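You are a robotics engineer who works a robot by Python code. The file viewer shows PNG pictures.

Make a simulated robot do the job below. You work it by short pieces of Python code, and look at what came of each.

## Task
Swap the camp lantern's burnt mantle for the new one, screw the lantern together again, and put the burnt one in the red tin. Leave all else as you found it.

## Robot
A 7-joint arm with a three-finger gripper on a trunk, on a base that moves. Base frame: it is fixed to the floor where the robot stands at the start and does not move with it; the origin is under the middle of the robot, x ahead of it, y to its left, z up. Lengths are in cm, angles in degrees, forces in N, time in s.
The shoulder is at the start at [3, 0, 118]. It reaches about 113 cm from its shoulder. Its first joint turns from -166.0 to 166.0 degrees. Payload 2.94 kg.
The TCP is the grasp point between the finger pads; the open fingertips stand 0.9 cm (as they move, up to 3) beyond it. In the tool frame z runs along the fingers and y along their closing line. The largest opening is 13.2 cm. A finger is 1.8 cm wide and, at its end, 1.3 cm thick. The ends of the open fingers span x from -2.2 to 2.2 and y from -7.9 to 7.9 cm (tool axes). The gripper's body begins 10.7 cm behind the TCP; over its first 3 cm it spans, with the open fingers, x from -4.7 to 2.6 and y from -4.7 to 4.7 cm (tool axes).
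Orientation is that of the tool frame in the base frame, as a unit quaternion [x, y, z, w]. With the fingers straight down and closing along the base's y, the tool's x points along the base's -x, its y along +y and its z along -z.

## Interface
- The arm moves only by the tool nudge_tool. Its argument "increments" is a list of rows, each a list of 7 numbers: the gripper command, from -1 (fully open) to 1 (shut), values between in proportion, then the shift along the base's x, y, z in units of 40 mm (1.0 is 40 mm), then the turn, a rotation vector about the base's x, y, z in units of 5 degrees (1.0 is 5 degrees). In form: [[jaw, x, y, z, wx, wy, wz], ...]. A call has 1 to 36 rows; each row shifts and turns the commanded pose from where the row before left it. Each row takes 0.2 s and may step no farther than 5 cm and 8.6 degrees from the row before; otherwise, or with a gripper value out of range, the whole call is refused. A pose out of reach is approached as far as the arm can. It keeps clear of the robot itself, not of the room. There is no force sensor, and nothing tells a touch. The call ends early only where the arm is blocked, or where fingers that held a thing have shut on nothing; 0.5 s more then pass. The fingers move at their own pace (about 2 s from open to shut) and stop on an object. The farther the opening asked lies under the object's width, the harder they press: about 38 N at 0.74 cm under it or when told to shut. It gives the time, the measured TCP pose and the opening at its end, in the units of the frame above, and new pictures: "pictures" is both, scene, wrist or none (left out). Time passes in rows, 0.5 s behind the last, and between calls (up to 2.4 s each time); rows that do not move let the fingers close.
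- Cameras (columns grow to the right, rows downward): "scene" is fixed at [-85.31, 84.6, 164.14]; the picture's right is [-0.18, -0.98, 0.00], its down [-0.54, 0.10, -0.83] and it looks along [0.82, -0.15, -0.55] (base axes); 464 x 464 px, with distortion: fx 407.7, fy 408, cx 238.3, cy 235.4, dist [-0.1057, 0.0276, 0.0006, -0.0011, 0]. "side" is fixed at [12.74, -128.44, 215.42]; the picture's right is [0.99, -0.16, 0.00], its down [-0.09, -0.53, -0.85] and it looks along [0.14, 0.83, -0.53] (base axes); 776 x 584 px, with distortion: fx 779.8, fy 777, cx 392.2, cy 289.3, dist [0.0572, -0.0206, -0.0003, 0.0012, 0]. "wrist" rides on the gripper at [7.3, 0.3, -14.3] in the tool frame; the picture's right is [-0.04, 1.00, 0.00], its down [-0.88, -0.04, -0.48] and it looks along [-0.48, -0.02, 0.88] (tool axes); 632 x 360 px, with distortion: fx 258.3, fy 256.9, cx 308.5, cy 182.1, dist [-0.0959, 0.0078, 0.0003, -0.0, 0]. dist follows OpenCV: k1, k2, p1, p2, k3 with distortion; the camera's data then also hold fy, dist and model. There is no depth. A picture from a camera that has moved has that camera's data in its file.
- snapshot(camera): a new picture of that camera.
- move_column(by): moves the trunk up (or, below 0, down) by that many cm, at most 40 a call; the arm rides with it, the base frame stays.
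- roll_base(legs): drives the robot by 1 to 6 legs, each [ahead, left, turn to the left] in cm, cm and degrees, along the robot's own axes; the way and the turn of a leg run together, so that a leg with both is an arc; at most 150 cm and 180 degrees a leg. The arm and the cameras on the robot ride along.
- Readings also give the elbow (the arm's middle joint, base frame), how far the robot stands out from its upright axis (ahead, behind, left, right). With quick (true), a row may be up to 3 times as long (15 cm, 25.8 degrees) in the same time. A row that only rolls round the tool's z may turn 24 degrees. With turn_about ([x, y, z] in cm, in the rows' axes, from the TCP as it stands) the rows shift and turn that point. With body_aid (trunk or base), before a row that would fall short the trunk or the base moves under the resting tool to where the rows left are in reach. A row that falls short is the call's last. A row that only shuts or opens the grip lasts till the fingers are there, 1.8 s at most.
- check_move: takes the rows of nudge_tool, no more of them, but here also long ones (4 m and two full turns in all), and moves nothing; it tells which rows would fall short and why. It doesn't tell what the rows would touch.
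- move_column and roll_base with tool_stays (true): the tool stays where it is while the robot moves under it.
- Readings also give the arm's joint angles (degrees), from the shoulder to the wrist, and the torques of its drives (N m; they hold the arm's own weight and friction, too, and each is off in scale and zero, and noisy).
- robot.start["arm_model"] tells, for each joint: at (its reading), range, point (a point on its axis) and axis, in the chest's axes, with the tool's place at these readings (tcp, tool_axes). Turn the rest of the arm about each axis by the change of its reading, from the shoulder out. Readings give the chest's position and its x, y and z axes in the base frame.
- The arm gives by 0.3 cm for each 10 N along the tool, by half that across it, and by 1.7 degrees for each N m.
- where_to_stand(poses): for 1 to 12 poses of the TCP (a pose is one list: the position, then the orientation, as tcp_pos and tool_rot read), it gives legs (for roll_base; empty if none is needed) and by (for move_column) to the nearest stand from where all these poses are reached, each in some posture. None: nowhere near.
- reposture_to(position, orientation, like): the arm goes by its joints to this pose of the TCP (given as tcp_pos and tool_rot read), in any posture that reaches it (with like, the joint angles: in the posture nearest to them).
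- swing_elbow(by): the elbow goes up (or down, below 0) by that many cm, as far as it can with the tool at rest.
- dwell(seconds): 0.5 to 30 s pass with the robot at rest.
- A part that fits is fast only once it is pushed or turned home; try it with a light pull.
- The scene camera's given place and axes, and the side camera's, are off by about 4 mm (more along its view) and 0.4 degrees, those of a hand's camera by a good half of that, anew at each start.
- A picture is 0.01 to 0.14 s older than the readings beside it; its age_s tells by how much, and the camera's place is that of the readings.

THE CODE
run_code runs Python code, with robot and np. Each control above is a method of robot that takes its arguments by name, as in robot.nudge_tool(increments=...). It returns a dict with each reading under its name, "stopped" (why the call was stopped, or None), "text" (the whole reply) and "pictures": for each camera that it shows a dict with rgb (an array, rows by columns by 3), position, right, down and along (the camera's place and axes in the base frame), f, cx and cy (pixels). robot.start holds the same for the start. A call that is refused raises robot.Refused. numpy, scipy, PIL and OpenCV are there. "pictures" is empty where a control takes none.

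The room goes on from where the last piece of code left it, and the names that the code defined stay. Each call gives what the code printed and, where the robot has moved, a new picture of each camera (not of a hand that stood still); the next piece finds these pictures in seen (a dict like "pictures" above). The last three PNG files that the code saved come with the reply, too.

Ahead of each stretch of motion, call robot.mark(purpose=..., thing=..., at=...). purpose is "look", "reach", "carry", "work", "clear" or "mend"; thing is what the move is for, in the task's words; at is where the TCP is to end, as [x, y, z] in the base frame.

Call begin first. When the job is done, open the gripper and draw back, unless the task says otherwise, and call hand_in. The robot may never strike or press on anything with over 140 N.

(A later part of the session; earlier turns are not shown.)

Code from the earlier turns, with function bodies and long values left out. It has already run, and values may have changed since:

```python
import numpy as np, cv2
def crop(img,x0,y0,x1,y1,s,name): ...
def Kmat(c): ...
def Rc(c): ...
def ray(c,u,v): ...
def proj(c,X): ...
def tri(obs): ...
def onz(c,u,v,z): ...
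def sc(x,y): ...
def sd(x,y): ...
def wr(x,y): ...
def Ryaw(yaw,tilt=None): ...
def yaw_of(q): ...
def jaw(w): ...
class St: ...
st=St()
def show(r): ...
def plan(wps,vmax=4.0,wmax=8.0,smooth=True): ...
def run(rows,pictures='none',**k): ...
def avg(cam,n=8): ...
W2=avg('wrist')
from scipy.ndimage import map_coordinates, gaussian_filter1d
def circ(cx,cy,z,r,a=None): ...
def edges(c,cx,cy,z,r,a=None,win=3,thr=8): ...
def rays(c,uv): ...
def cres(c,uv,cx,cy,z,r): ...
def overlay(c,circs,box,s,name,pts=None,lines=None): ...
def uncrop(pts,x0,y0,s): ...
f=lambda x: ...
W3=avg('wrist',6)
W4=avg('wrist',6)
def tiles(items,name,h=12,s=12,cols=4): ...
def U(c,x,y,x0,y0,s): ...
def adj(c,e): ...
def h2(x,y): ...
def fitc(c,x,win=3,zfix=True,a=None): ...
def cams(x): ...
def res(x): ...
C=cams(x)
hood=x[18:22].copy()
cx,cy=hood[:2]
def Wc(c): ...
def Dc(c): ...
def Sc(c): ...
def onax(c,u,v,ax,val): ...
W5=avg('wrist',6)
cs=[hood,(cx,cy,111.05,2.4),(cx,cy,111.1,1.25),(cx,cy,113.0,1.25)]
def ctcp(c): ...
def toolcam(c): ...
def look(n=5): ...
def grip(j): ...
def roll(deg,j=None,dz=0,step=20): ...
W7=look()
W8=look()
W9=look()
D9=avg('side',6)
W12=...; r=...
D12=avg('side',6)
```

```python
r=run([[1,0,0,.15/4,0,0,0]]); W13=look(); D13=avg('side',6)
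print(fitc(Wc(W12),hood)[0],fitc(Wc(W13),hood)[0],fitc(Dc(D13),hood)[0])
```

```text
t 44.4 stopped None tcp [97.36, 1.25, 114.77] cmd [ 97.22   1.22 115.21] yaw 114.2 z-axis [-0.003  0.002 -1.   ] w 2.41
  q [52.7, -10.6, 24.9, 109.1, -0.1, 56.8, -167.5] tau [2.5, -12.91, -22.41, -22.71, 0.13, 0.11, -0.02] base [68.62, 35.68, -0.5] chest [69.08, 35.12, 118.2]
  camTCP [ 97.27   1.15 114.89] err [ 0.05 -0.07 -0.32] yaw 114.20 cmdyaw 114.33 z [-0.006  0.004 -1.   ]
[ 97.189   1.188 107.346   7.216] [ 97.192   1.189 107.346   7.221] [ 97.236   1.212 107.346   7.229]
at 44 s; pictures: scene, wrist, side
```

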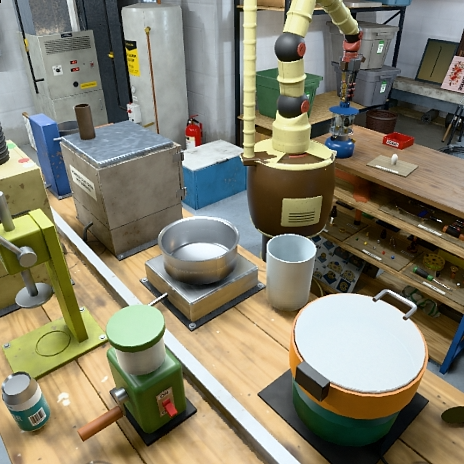

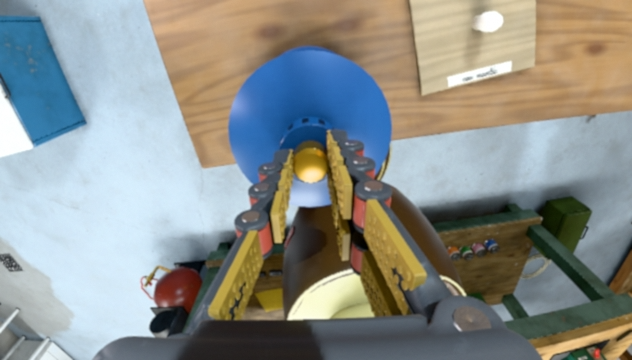

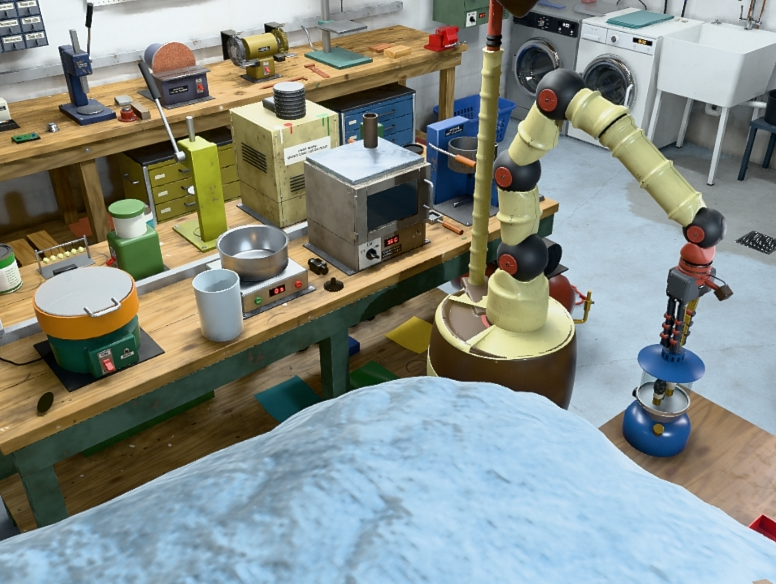

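```python
robot.mark(purpose='work',thing="camp lantern's top nut",at=[97.22,1.22,115.2])
r=run([[1,0,0,-.3/4,0,0,0]]+grip(jaw(3.8))+roll(-336,j=jaw(3.8),step=22.5)+grip(1)); W10=look()
r=run(roll(168,dz=.28,step=21)); W11=look(); turned=1007+168
if r['joint torques'][2]<-19.6:
    r=run(roll(168,dz=.08,step=21)); W12=look(); turned+=168
D12=avg('side',6)
print(turned,fitc(Dc(D12),hood)[0]); crop(D12['rgb'],645,305,715,375,14,'c.png')
```

```text
t 50.4 stopped None tcp [97.13, 1.4, 114.75] cmd [ 97.22   1.22 114.91] yaw 138.2 z-axis [-0.002  0.001 -1.   ] w 2.5
  q [52.8, -11.0, 25.2, 109.0, 0.0, 56.7, 168.5] tau [3.44, -9.55, -16.88, -18.04, -0.76, -0.4, -0.03] base [68.62, 35.68, -0.5] chest [69.07, 35.22, 118.22]
  camTCP [ 97.19   1.4  115.  ] err [-0.03  0.18  0.09] yaw 138.07 cmdyaw 138.33 z [-0.001  0.001 -1.   ]
t 52.6 stopped None tcp [97.15, 1.35, 114.9] cmd [ 97.22   1.22 115.19] yaw -53.6 z-axis [ 0.004 -0.004 -1.   ] w 2.5
  q [53.0, -11.2, 25.2, 109.0, 0.0, 56.7, 0.0] tau [2.47, -9.45, -16.44, -17.29, 0.09, 0.41, 0.03] base [68.62, 35.68, -0.5] chest [69.08, 35.17, 118.22]
  camTCP [ 97.17   1.07 115.07] err [-0.05 -0.15 -0.12] yaw -53.54 cmdyaw -53.67 z [ 0.002 -0.005 -1.   ]
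1175 [ 97.235   1.217 107.346   7.234]
at 53 s; pictures: scene, wrist, side, c.png
```

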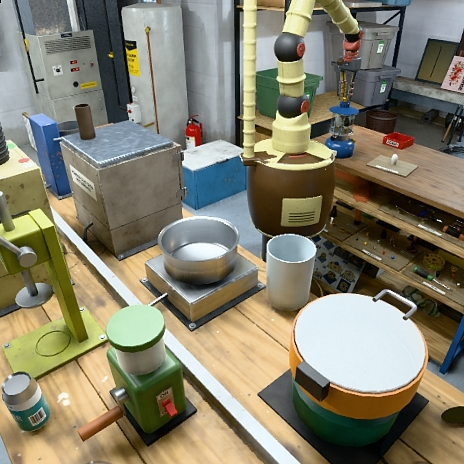

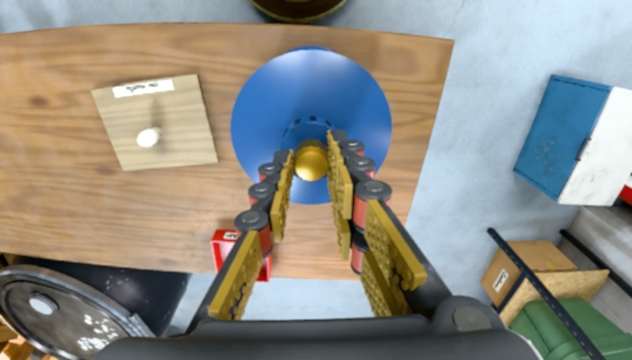

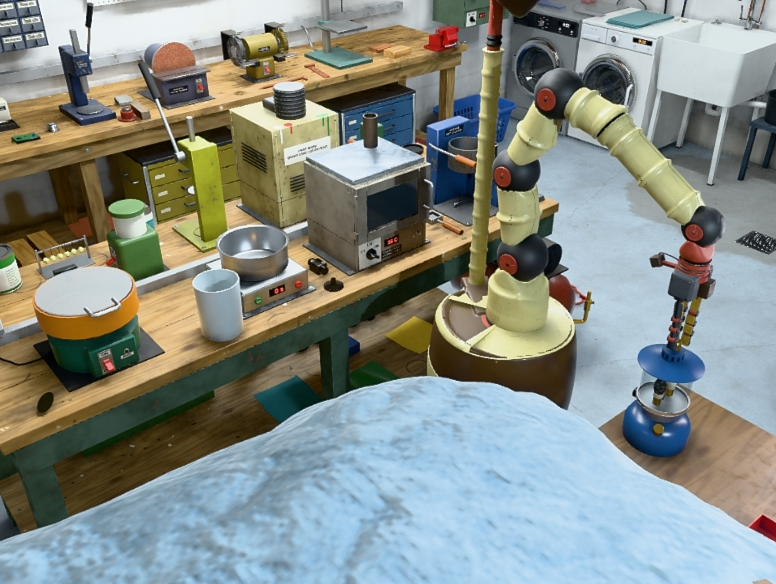

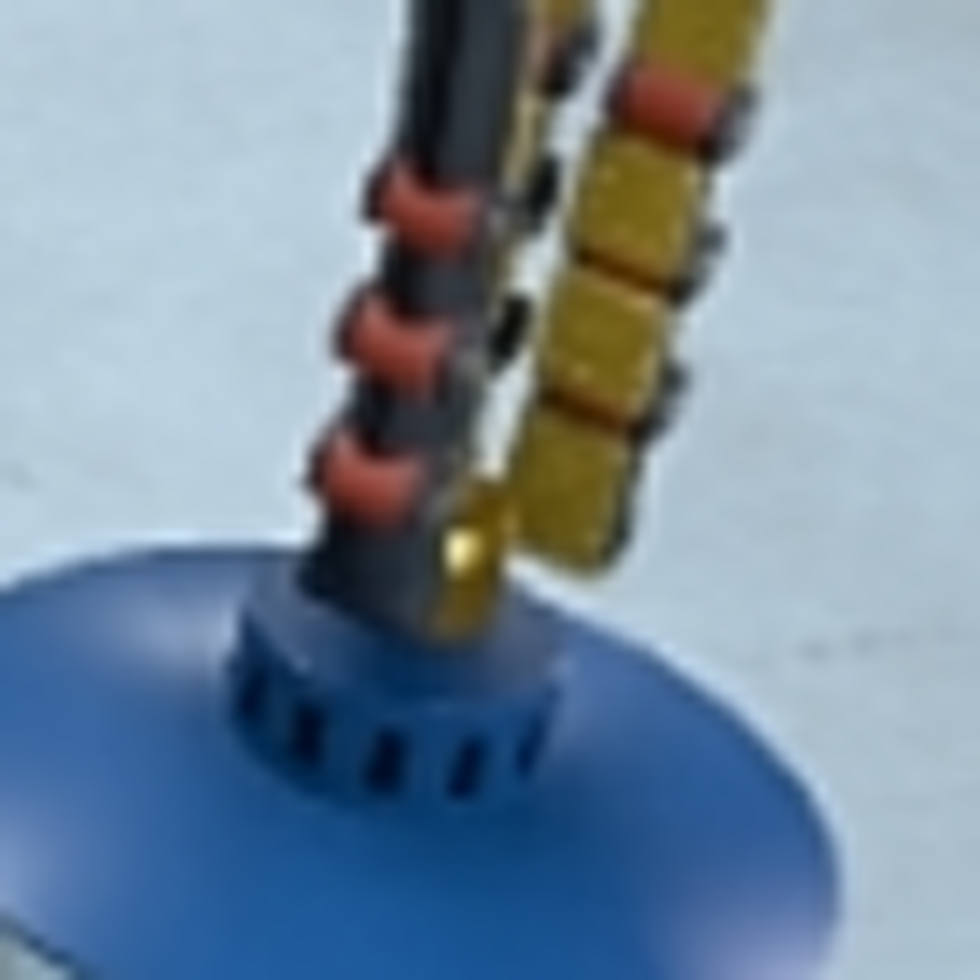

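```python
NUT=np.array([114.5,-1.0])
robot.mark(purpose='carry',thing="camp lantern's top nut",at=[*NUT,88.7])
r=run(plan([((97.22,1.22,115.9),0,None)],vmax=.4,smooth=False)+[[1,0,0,1/4,0,0,0],[1,0,0,1.6/4,0,0,0]]); W14=look(); D14=avg('side',6)
crop(D14['rgb'],645,305,715,375,14,'c.png'); print(fitc(Dc(D14),hood)[0])
crop(W7['rgb'],470,70,580,180,8,'a.png'); crop(W2['rgb'],235,235,315,305,10,'b.png')
print(proj(C['D'],[[114.5,-1,86],[119.6,-16.9,86],[101.7,-18.2,86]]))
```

```text
t 54.0 stopped None tcp [97.19, 1.31, 118.2] cmd [ 97.22   1.22 118.5 ] yaw -53.6 z-axis [-0.001 -0.002 -1.   ] w 2.5
  q [52.8, -12.0, 23.1, 107.5, -0.1, 61.2, 0.3] tau [1.43, -8.85, -17.5, -20.09, 0.2, -0.04, -0.02] base [68.62, 35.68, -0.5] chest [69.03, 35.2, 118.21]
  camTCP [ 97.15   1.31 118.48] err [-0.07  0.09 -0.02] yaw -53.63 cmdyaw -53.67 z [-0.001 -0.003 -1.   ]
[ 97.239   1.213 107.346   7.235]
[[726.789 432.05 ]
 [786.388 478.374]
 [713.035 491.572]]
at 54 s; pictures: scene, wrist, side, c.png, a.png, b.png
```

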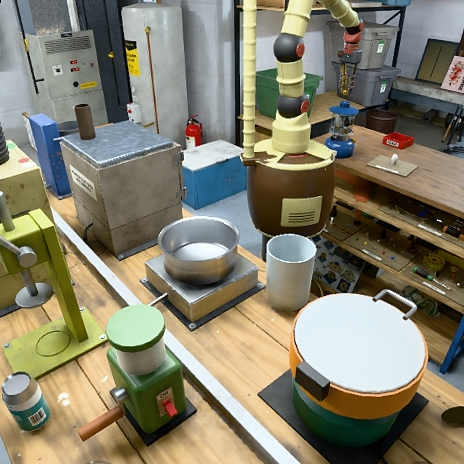

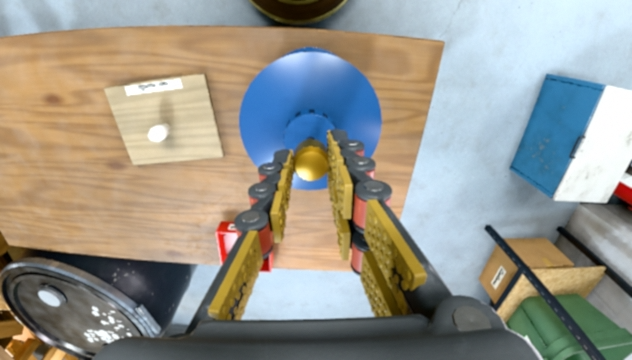

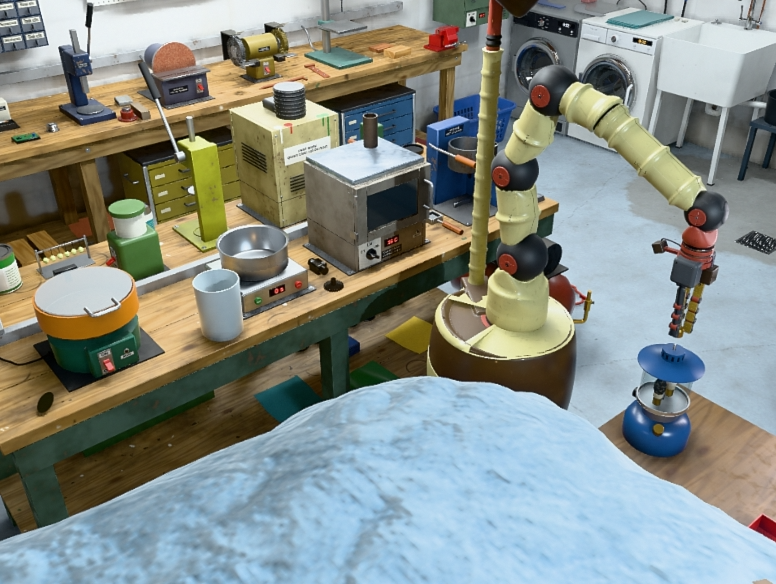

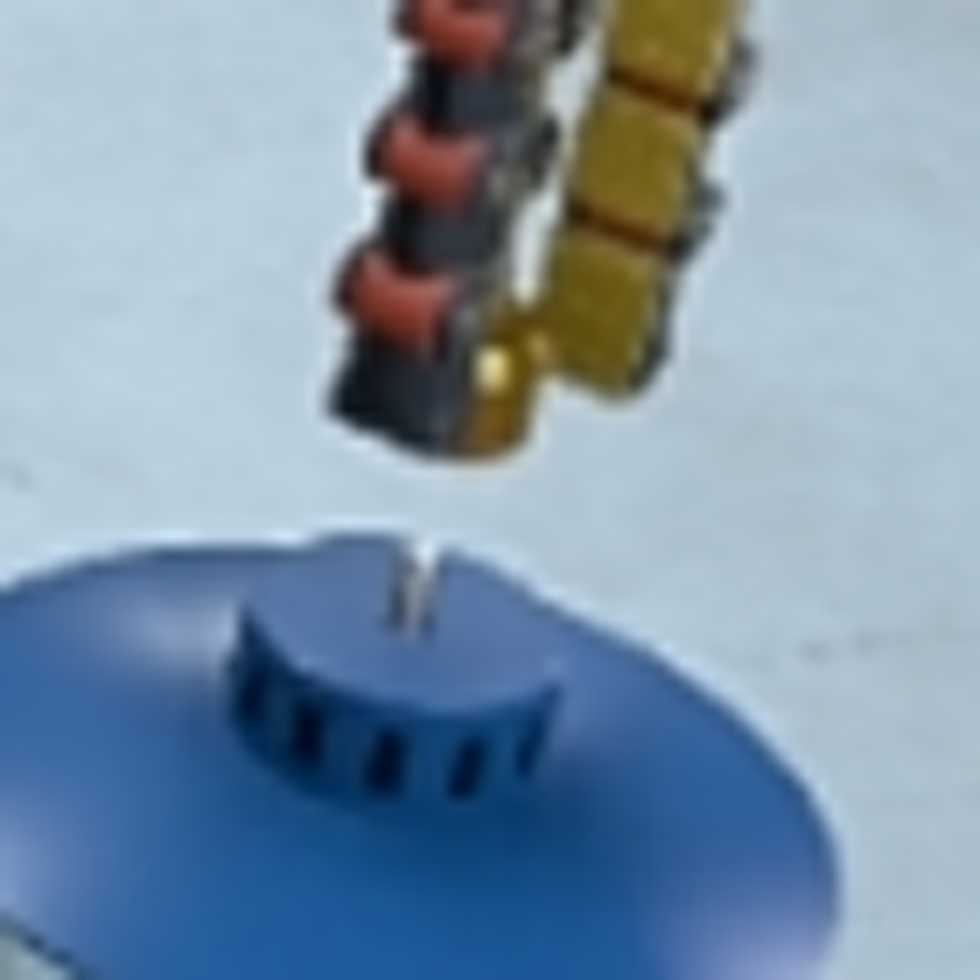

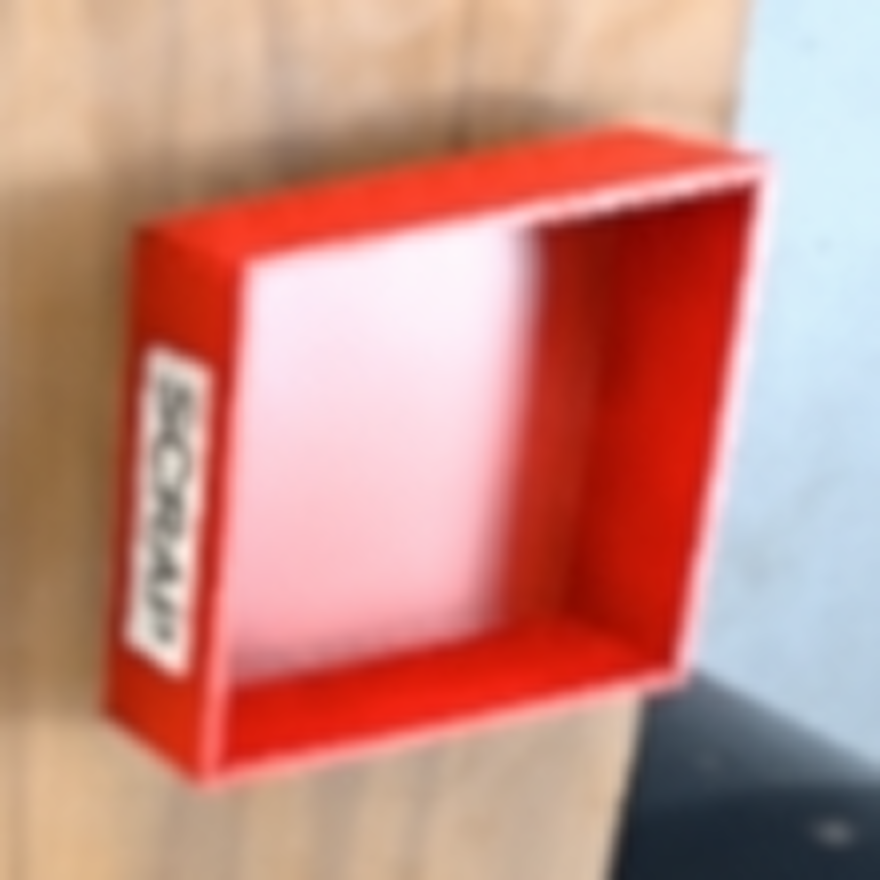

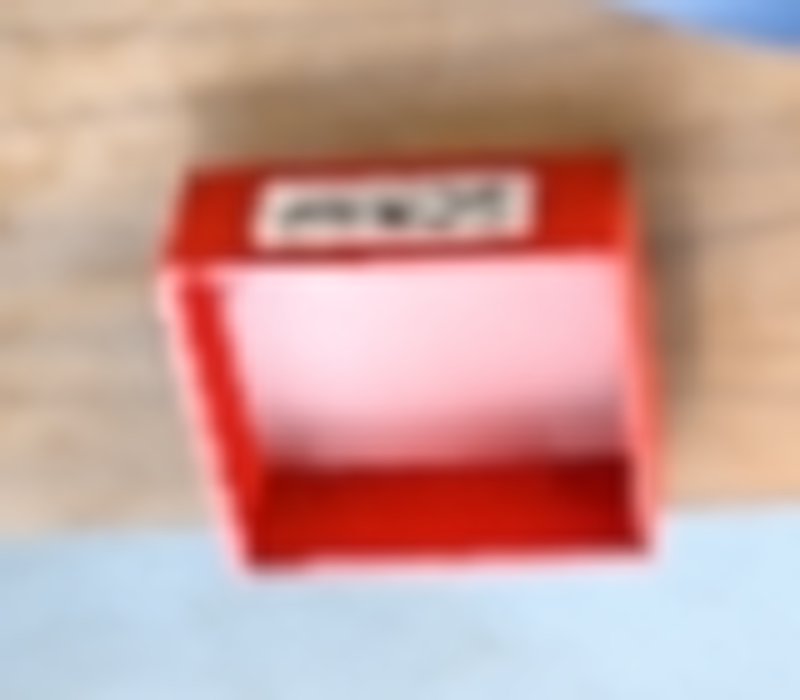

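```python
a=lambda x,y:U(Wc(W7),x,y,470,70,8); b=lambda x,y:U(C['W2'],x,y,235,235,10)
tin=[tri([a(241,263),b(638,248)]),tri([a(773,158),b(660,563)]),tri([a(690,685),b(240,582)]),tri([a(200,790),b(158,267)]),tri([a(138,225),b(625,152)]),tri([a(103,715),b(190,167)])]
for t in tin: print(t)
TIN=np.mean([t[0] for t in tin[:4]],0); print(TIN)
rows=plan([((108,0,118.5),0,None),((113.5,-.8,113),0,None),((*NUT,106),0,None),((*NUT,90.2),0,None)],vmax=4)
r=run(rows); W15=look(); D15=avg('side',6)
crop(D15['rgb'],690,380,770,460,12,'c.png'); crop(W15['rgb'],0,0,632,360,2,'a.png')
```

```text
(array([106.42, -27.18,  89.52]), [0.11, 0.11])
(array([112.64, -38.5 ,  88.75]), [0.12, 0.12])
(array([102.32, -44.59,  89.04]), [0.03, 0.03])
(array([ 96.04, -34.52,  88.46]), [0.05, 0.05])
(array([106.48, -28.25,  84.82]), [0.06, 0.06])
(array([ 96.18, -34.32,  84.77]), [0.01, 0.01])
[104.355 -36.198  88.942]
t 56.9 stopped None tcp [114.5, -0.77, 90.02] cmd [114.5  -1.   90.2] yaw -53.6 z-axis [ 0.001 -0.003 -1.   ] w 2.5
  q [39.6, 20.3, 34.7, 90.6, -0.1, 34.1, 13.5] tau [1.97, -20.36, -21.25, -14.36, 0.28, -0.26, -0.02] base [68.62, 35.68, -0.5] chest [69.21, 35.07, 118.13]
  camTCP [114.45  -0.91  90.08] err [-0.05  0.09 -0.12] yaw -53.72 cmdyaw -53.67 z [ 0.002 -0.004 -1.   ]
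at 57 s; pictures: scene, wrist, side, c.png, a.png
```

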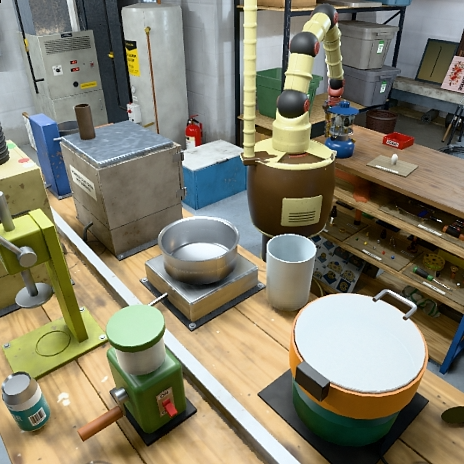

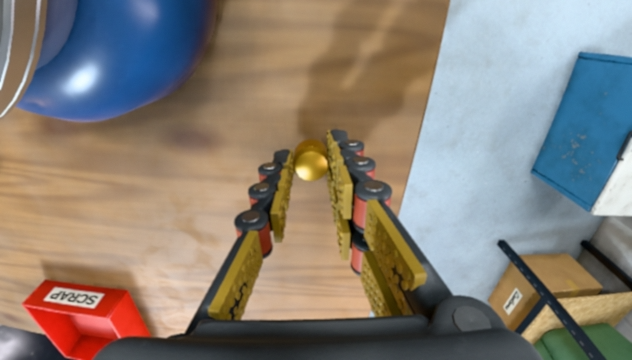

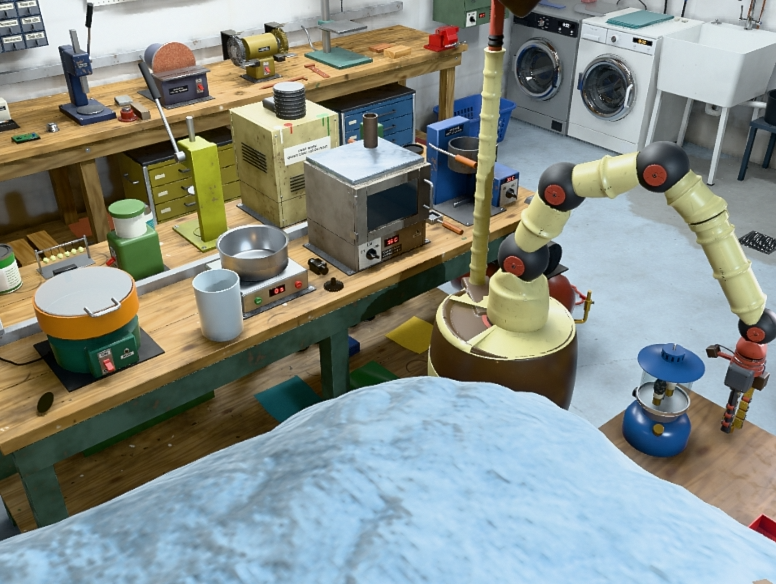

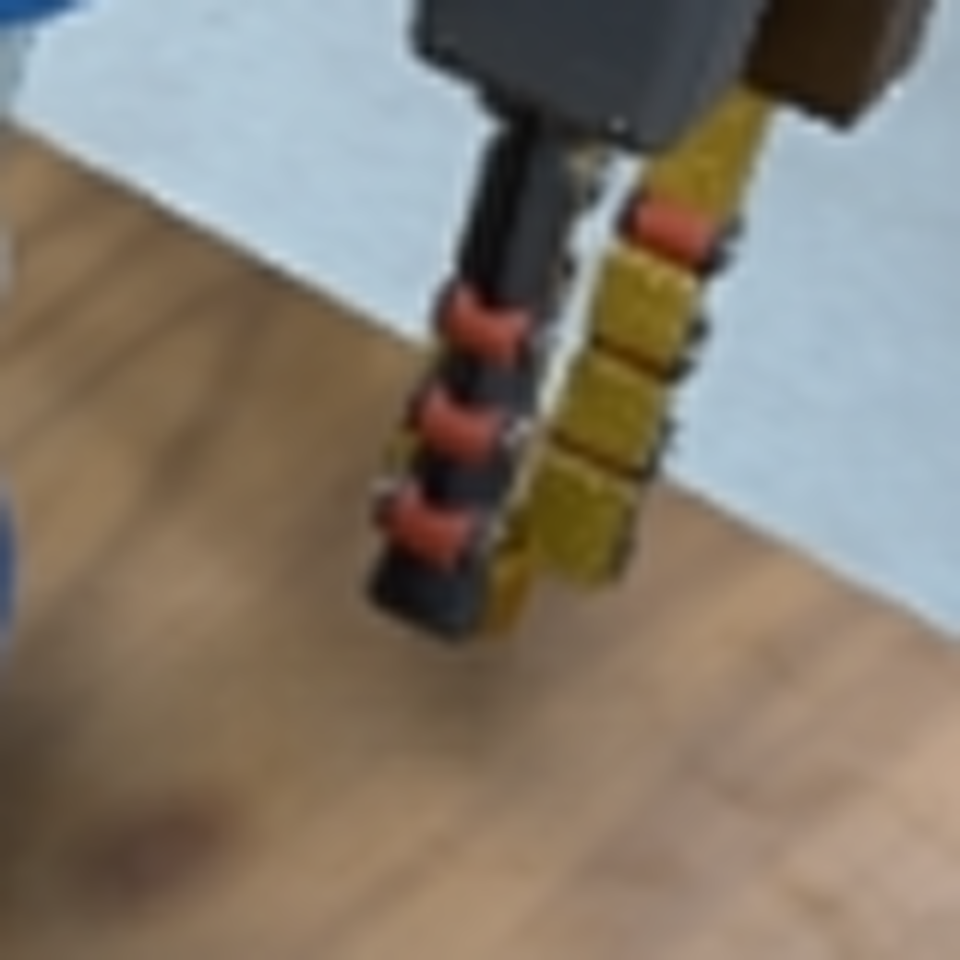

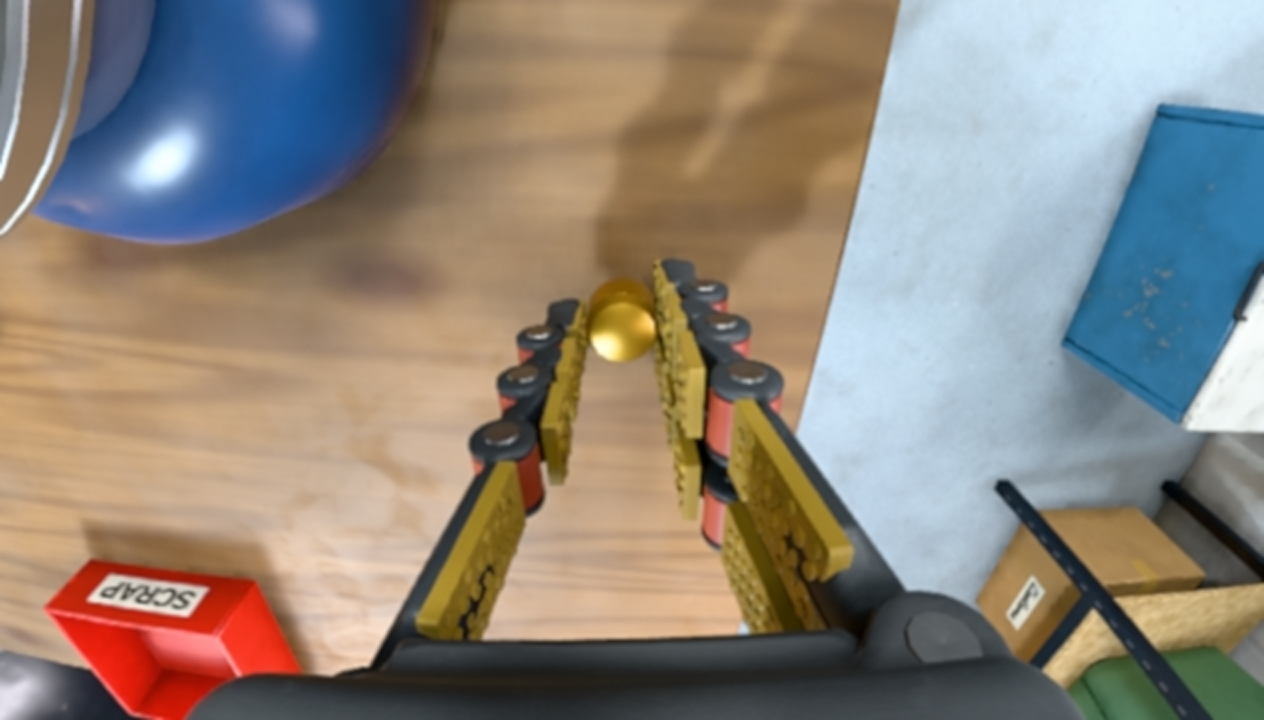

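```python
from scipy.ndimage import gaussian_filter
def ortho(c,x0,x1,y0,y1,z,res=.1):
    xs,ys=np.meshgrid(np.arange(x0,x1,res),np.arange(y1,y0,-res)); p=proj(c,np.stack([xs.ravel(),ys.ravel(),z+0*xs.ravel()],1))
    return np.stack([map_coordinates(c['rgb'][...,k].astype(float),[p[:,1],p[:,0]],order=1).reshape(xs.shape) for k in range(3)],2)
k=onz(Wc(W15),188,137,85.2); print(k, onz(Wc(W15),*h2(860,190),85.2))
for other in (W4,W5,W8,W12,W2):
    sc_=[]
    zs=np.arange(84,86.6,.1)
    for z in zs:
        kk=onz(Wc(W15),188,137,z)
        A,B=[ortho(Wc(c),kk[0]-2,kk[0]+5,kk[1]-6,kk[1]+2,z).mean(2) for c in (W15,other)]
        A,B=[gaussian_filter(I,2)-gaussian_filter(I,12) for I in (A,B)]
        sc_.append(np.corrcoef(A.ravel(),B.ravel())[0,1])
    print(zs[np.argmax(sc_)].round(2),max(sc_))
# table end edge
for z in (84.6,85,85.4):
    p1,p2=onz(Wc(W15),*h2(899,2),z),onz(Wc(W15),*h2(800,425),z); t=(p2-p1)/np.linalg.norm(p2-p1)
    print(z,[round(float(np.cross(t,onz(Wc(c),u,v,z)-p1)[2]),2) for c,u,v in [(W4,*U(W4,92,371,160,20,4)[1:]),(W4,*U(W4,125,2,160,20,4)[1:]),(W2,429,86.6),(W14,444,41),(W11,454,40)]])
print(tri([(Wc(W15),*h2(254,582)),a(138,225),b(625,152)]),tri([(Wc(W15),*h2(92,559)),a(103,715),b(190,167)]))
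```

```text
[105.88  -5.35  85.2 ] [119.38   7.61  85.2 ]
84.7 0.21659298950632114
85.3 0.1694306404005688
86.5 0.15379907853264657
86.5 0.1930619153276309
84.7 0.12320599600322954
84.6 [0.12, 0.03, 0.06, 0.02, -0.08]
85 [0.13, 0.05, 0.05, -0.01, -0.1]
85.4 [0.14, 0.06, 0.06, -0.01, -0.13]
(array([106.3 , -27.72,  85.5 ]), [0.09, 0.17, 0.08]) (array([ 96.15, -33.88,  85.25]), [0.07, 0.12, 0.05])
at 57 s; pictures: none, as the robot has not moved
```

```python
r=run([[1,0,0,-.8/4,0,0,0],[1,0,0,-.5/4,0,0,0],[1,0,0,-.3/4,0,0,0]]); W16=look()
```

```text
t 57.7 stopped None tcp [114.42, -0.83, 88.49] cmd [114.5  -1.   88.6] yaw -53.6 z-axis [ 0.001 -0.003 -1.   ] w 2.5
  q [39.7, 21.5, 35.2, 90.0, -0.2, 32.9, 13.5] tau [2.82, -18.53, -18.22, -11.93, 0.17, 0.18, -0.05] base [68.62, 35.68, -0.5] chest [69.19, 35.09, 118.13]
  camTCP [114.5   -1.04  88.71] err [-0.   -0.04  0.11] yaw -53.64 cmdyaw -53.67 z [-0.001 -0.005 -1.   ]
at 58 s; pictures: scene, wrist, side
```

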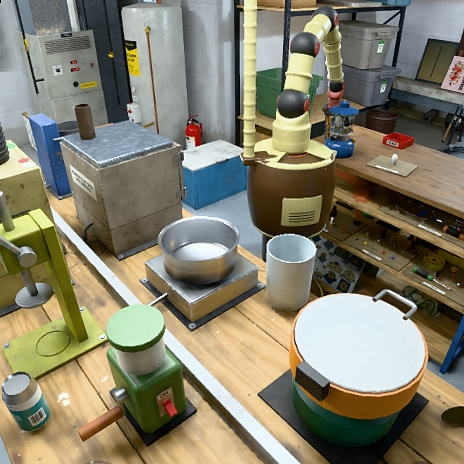

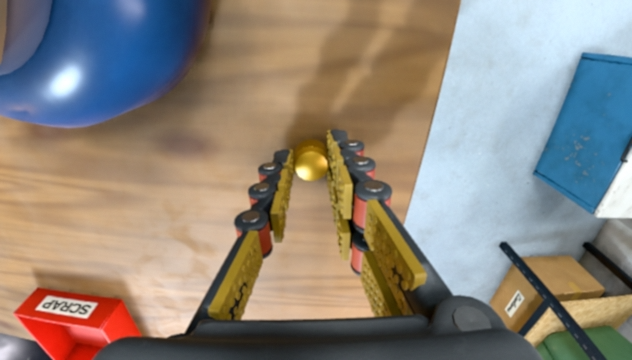

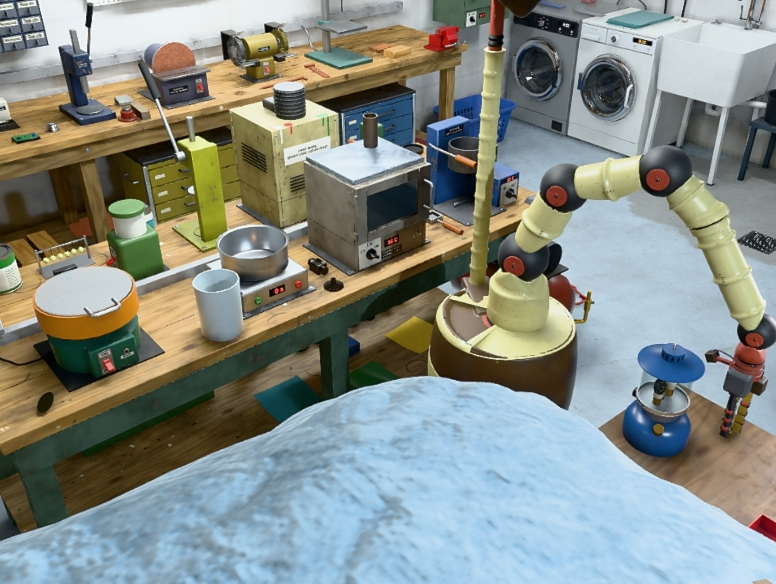

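```python
NUTZ=88.78
robot.mark(purpose='clear',thing="camp lantern's top nut",at=[*NUT,93])
r=run([[1,0,0,.1/4,0,0,0]]+grip(jaw(4.2))); W17=look()
robot.mark(purpose='reach',thing="camp lantern's hood",at=[97.22,1.22,112.4])
rows=plan([((*NUT,93),0,None),((*NUT,108),0,jaw(5.5)),((112,-.6,116),0,jaw(7)),((106,.2,119),0,None),((98.5,1.1,118.5),0,None),((97.22,1.21,116),0,None),((97.22,1.21,114.5),0,None)],vmax=4)
r=run(rows); W18=look()
cs=[hood,(cx,cy,111.05,2.4),(cx,cy,111.05,.3),(cx,cy,112.4,.3)]
overlay(Wc(W18),cs,(220,80,400,240),6,'a.png'); print(fitc(Wc(W18),hood)[0])
overlay(Wc(W17),[(*NUT,85.37,1.25),(*NUT,87.27,1.25)],(220,80,400,240),6,'b.png')
```

```text
t 58.6 stopped None tcp [114.52, -0.77, 88.48] cmd [114.5  -1.   88.7] yaw -53.6 z-axis [-0.001 -0.002 -1.   ] w 4.14
  q [39.7, 21.6, 35.2, 90.0, -0.1, 32.9, 13.5] tau [1.8, -20.71, -21.04, -13.97, 0.29, -0.24, -0.04] base [68.62, 35.68, -0.5] chest [69.22, 35.07, 118.12]
  camTCP [114.61  -0.8   88.56] err [ 0.11  0.2  -0.14] yaw -53.58 cmdyaw -53.67 z [-0.    -0.003 -1.   ]
t 61.9 stopped None tcp [97.09, 1.24, 114.39] cmd [ 97.22   1.21 114.5 ] yaw -53.5 z-axis [ 0.001 -0.003 -1.   ] w 6.97
  q [52.9, -11.2, 26.0, 108.8, 0.1, 56.1, 0.1] tau [1.35, -9.48, -17.75, -19.47, 0.12, -0.21, 0.0] base [68.62, 35.68, -0.5] chest [69.13, 35.16, 118.21]
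  camTCP [ 97.18   1.14 114.42] err [-0.04 -0.07 -0.08] yaw -53.72 cmdyaw -53.67 z [ 0.    -0.002 -1.   ]
[ 97.19    1.247 107.346   7.15 ]
at 62 s; pictures: scene, wrist, side, a.png, b.png
```

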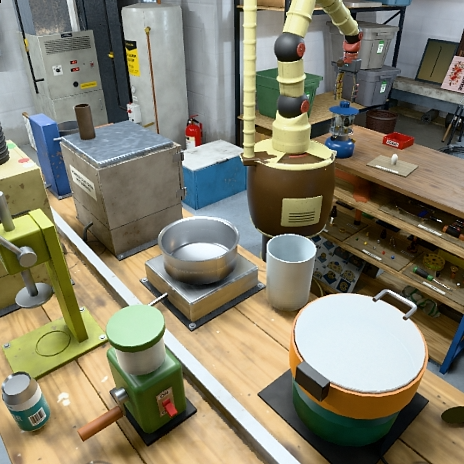

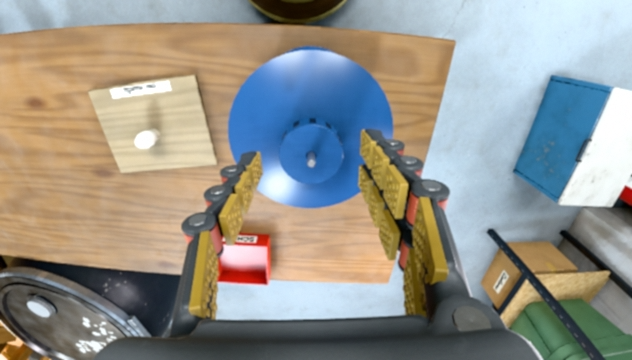

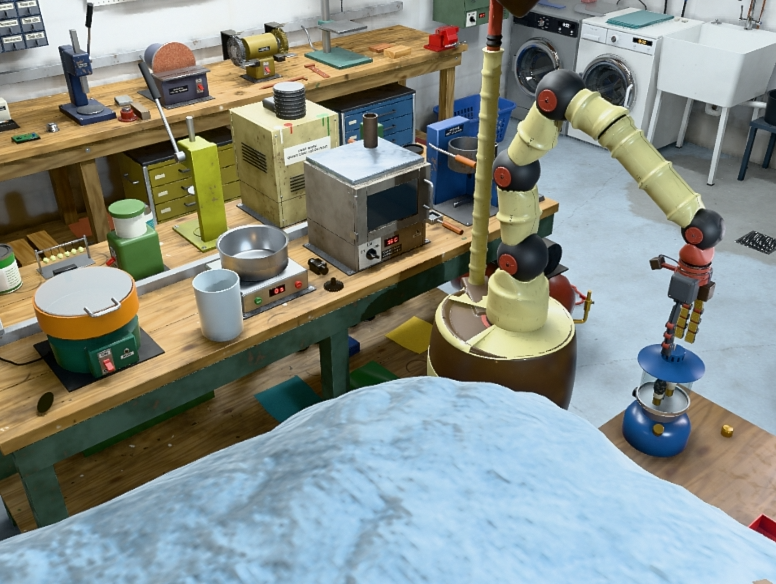

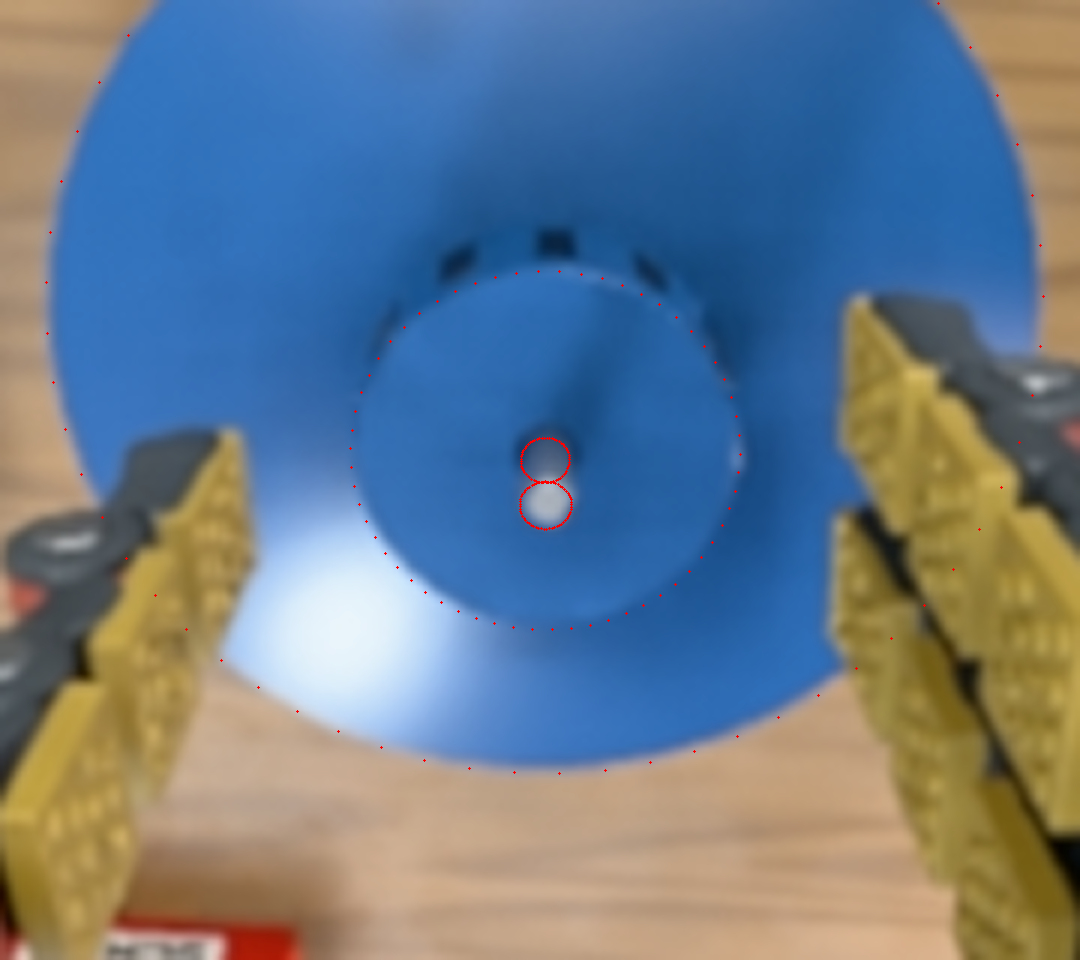

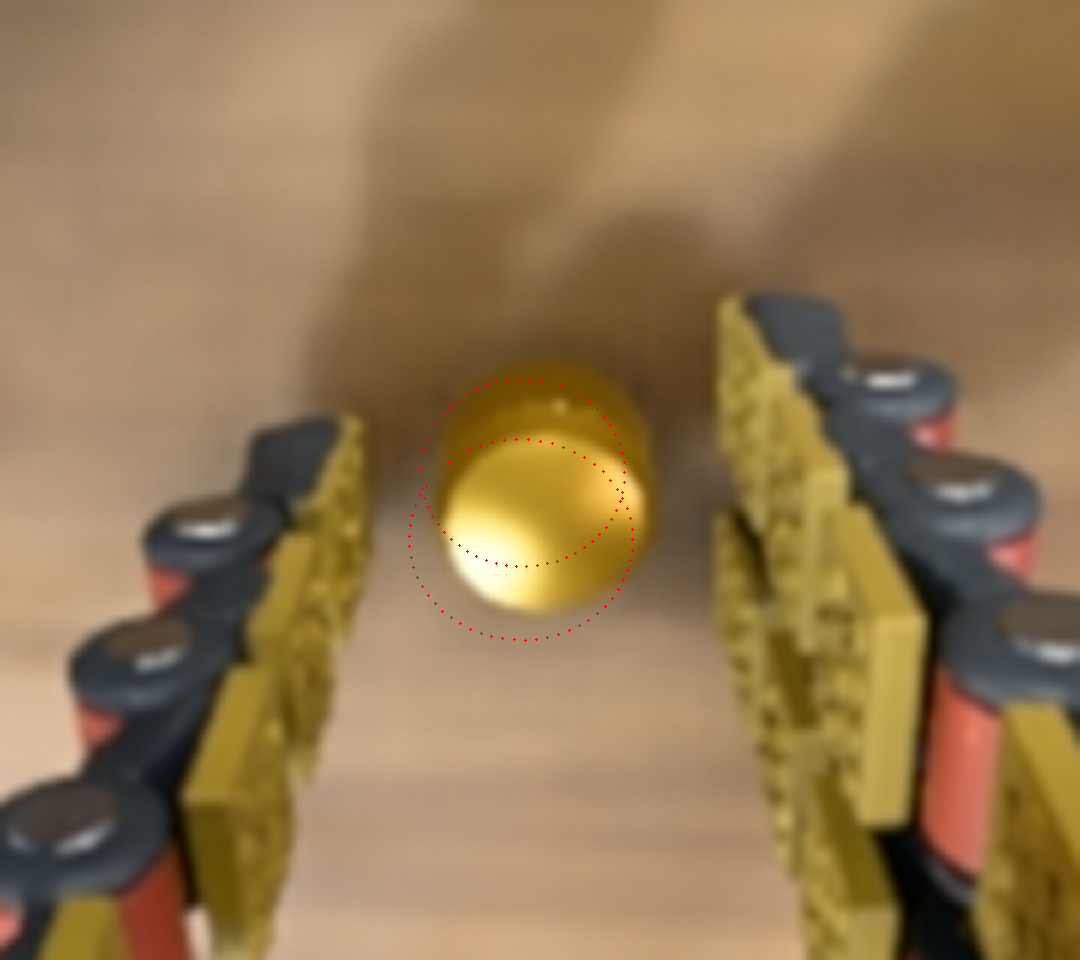

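```python
r=run(plan([((97.22,1.21,112.45),0,jaw(6.3))],vmax=1.5)+grip(jaw(4.0))); W19=look(); HOODGRIP=st.p.copy()
HP=np.array([101.8,-17.5])
robot.mark(purpose='carry',thing="camp lantern's hood",at=[*HP,90.8])
j=st.j
r=run([[j,0,0,d/4,0,0,0] for d in (.3,.7,1.2,1.8,2.2,1.8)]); W20=look(); D20=avg('side',8); S20=avg('scene',8)
overlay(Wc(W19),cs,(200,30,420,240),5,'a.png'); crop(D20['rgb'],615,300,725,465,8,'b.png'); crop(S20['rgb'],315,75,375,165,12,'c.png')
```

```text
t 64.2 stopped None tcp [97.19, 1.18, 112.27] cmd [ 97.22   1.21 112.45] yaw -53.5 z-axis [ 0.003 -0.004 -1.   ] w 4.68
  q [52.8, -10.6, 27.4, 109.7, 0.2, 53.2, 0.1] tau [0.86, -8.99, -17.17, -18.01, 0.45, -0.28, 0.03] base [68.62, 35.68, -0.5] chest [69.09, 35.17, 118.22]
  camTCP [ 97.18   1.36 112.26] err [-0.04  0.15 -0.19] yaw -53.62 cmdyaw -53.67 z [ 0.004 -0.001 -1.   ]
t 65.9 stopped None tcp [97.2, 1.44, 120.32] cmd [ 97.22   1.21 120.45] yaw -53.5 z-axis [ 0.001 -0.003 -1.   ] w 4.68
  q [52.8, -12.6, 22.3, 106.1, 0.1, 63.9, 0.2] tau [2.06, -9.71, -17.95, -20.22, 0.35, -0.19, -0.04] base [68.62, 35.68, -0.5] chest [69.11, 35.19, 118.21]
  camTCP [ 97.25   1.32 120.42] err [ 0.03  0.11 -0.03] yaw -53.68 cmdyaw -53.67 z [ 0.003 -0.002 -1.   ]
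at 66 s; pictures: scene, wrist, side, a.png, b.png, c.png
```

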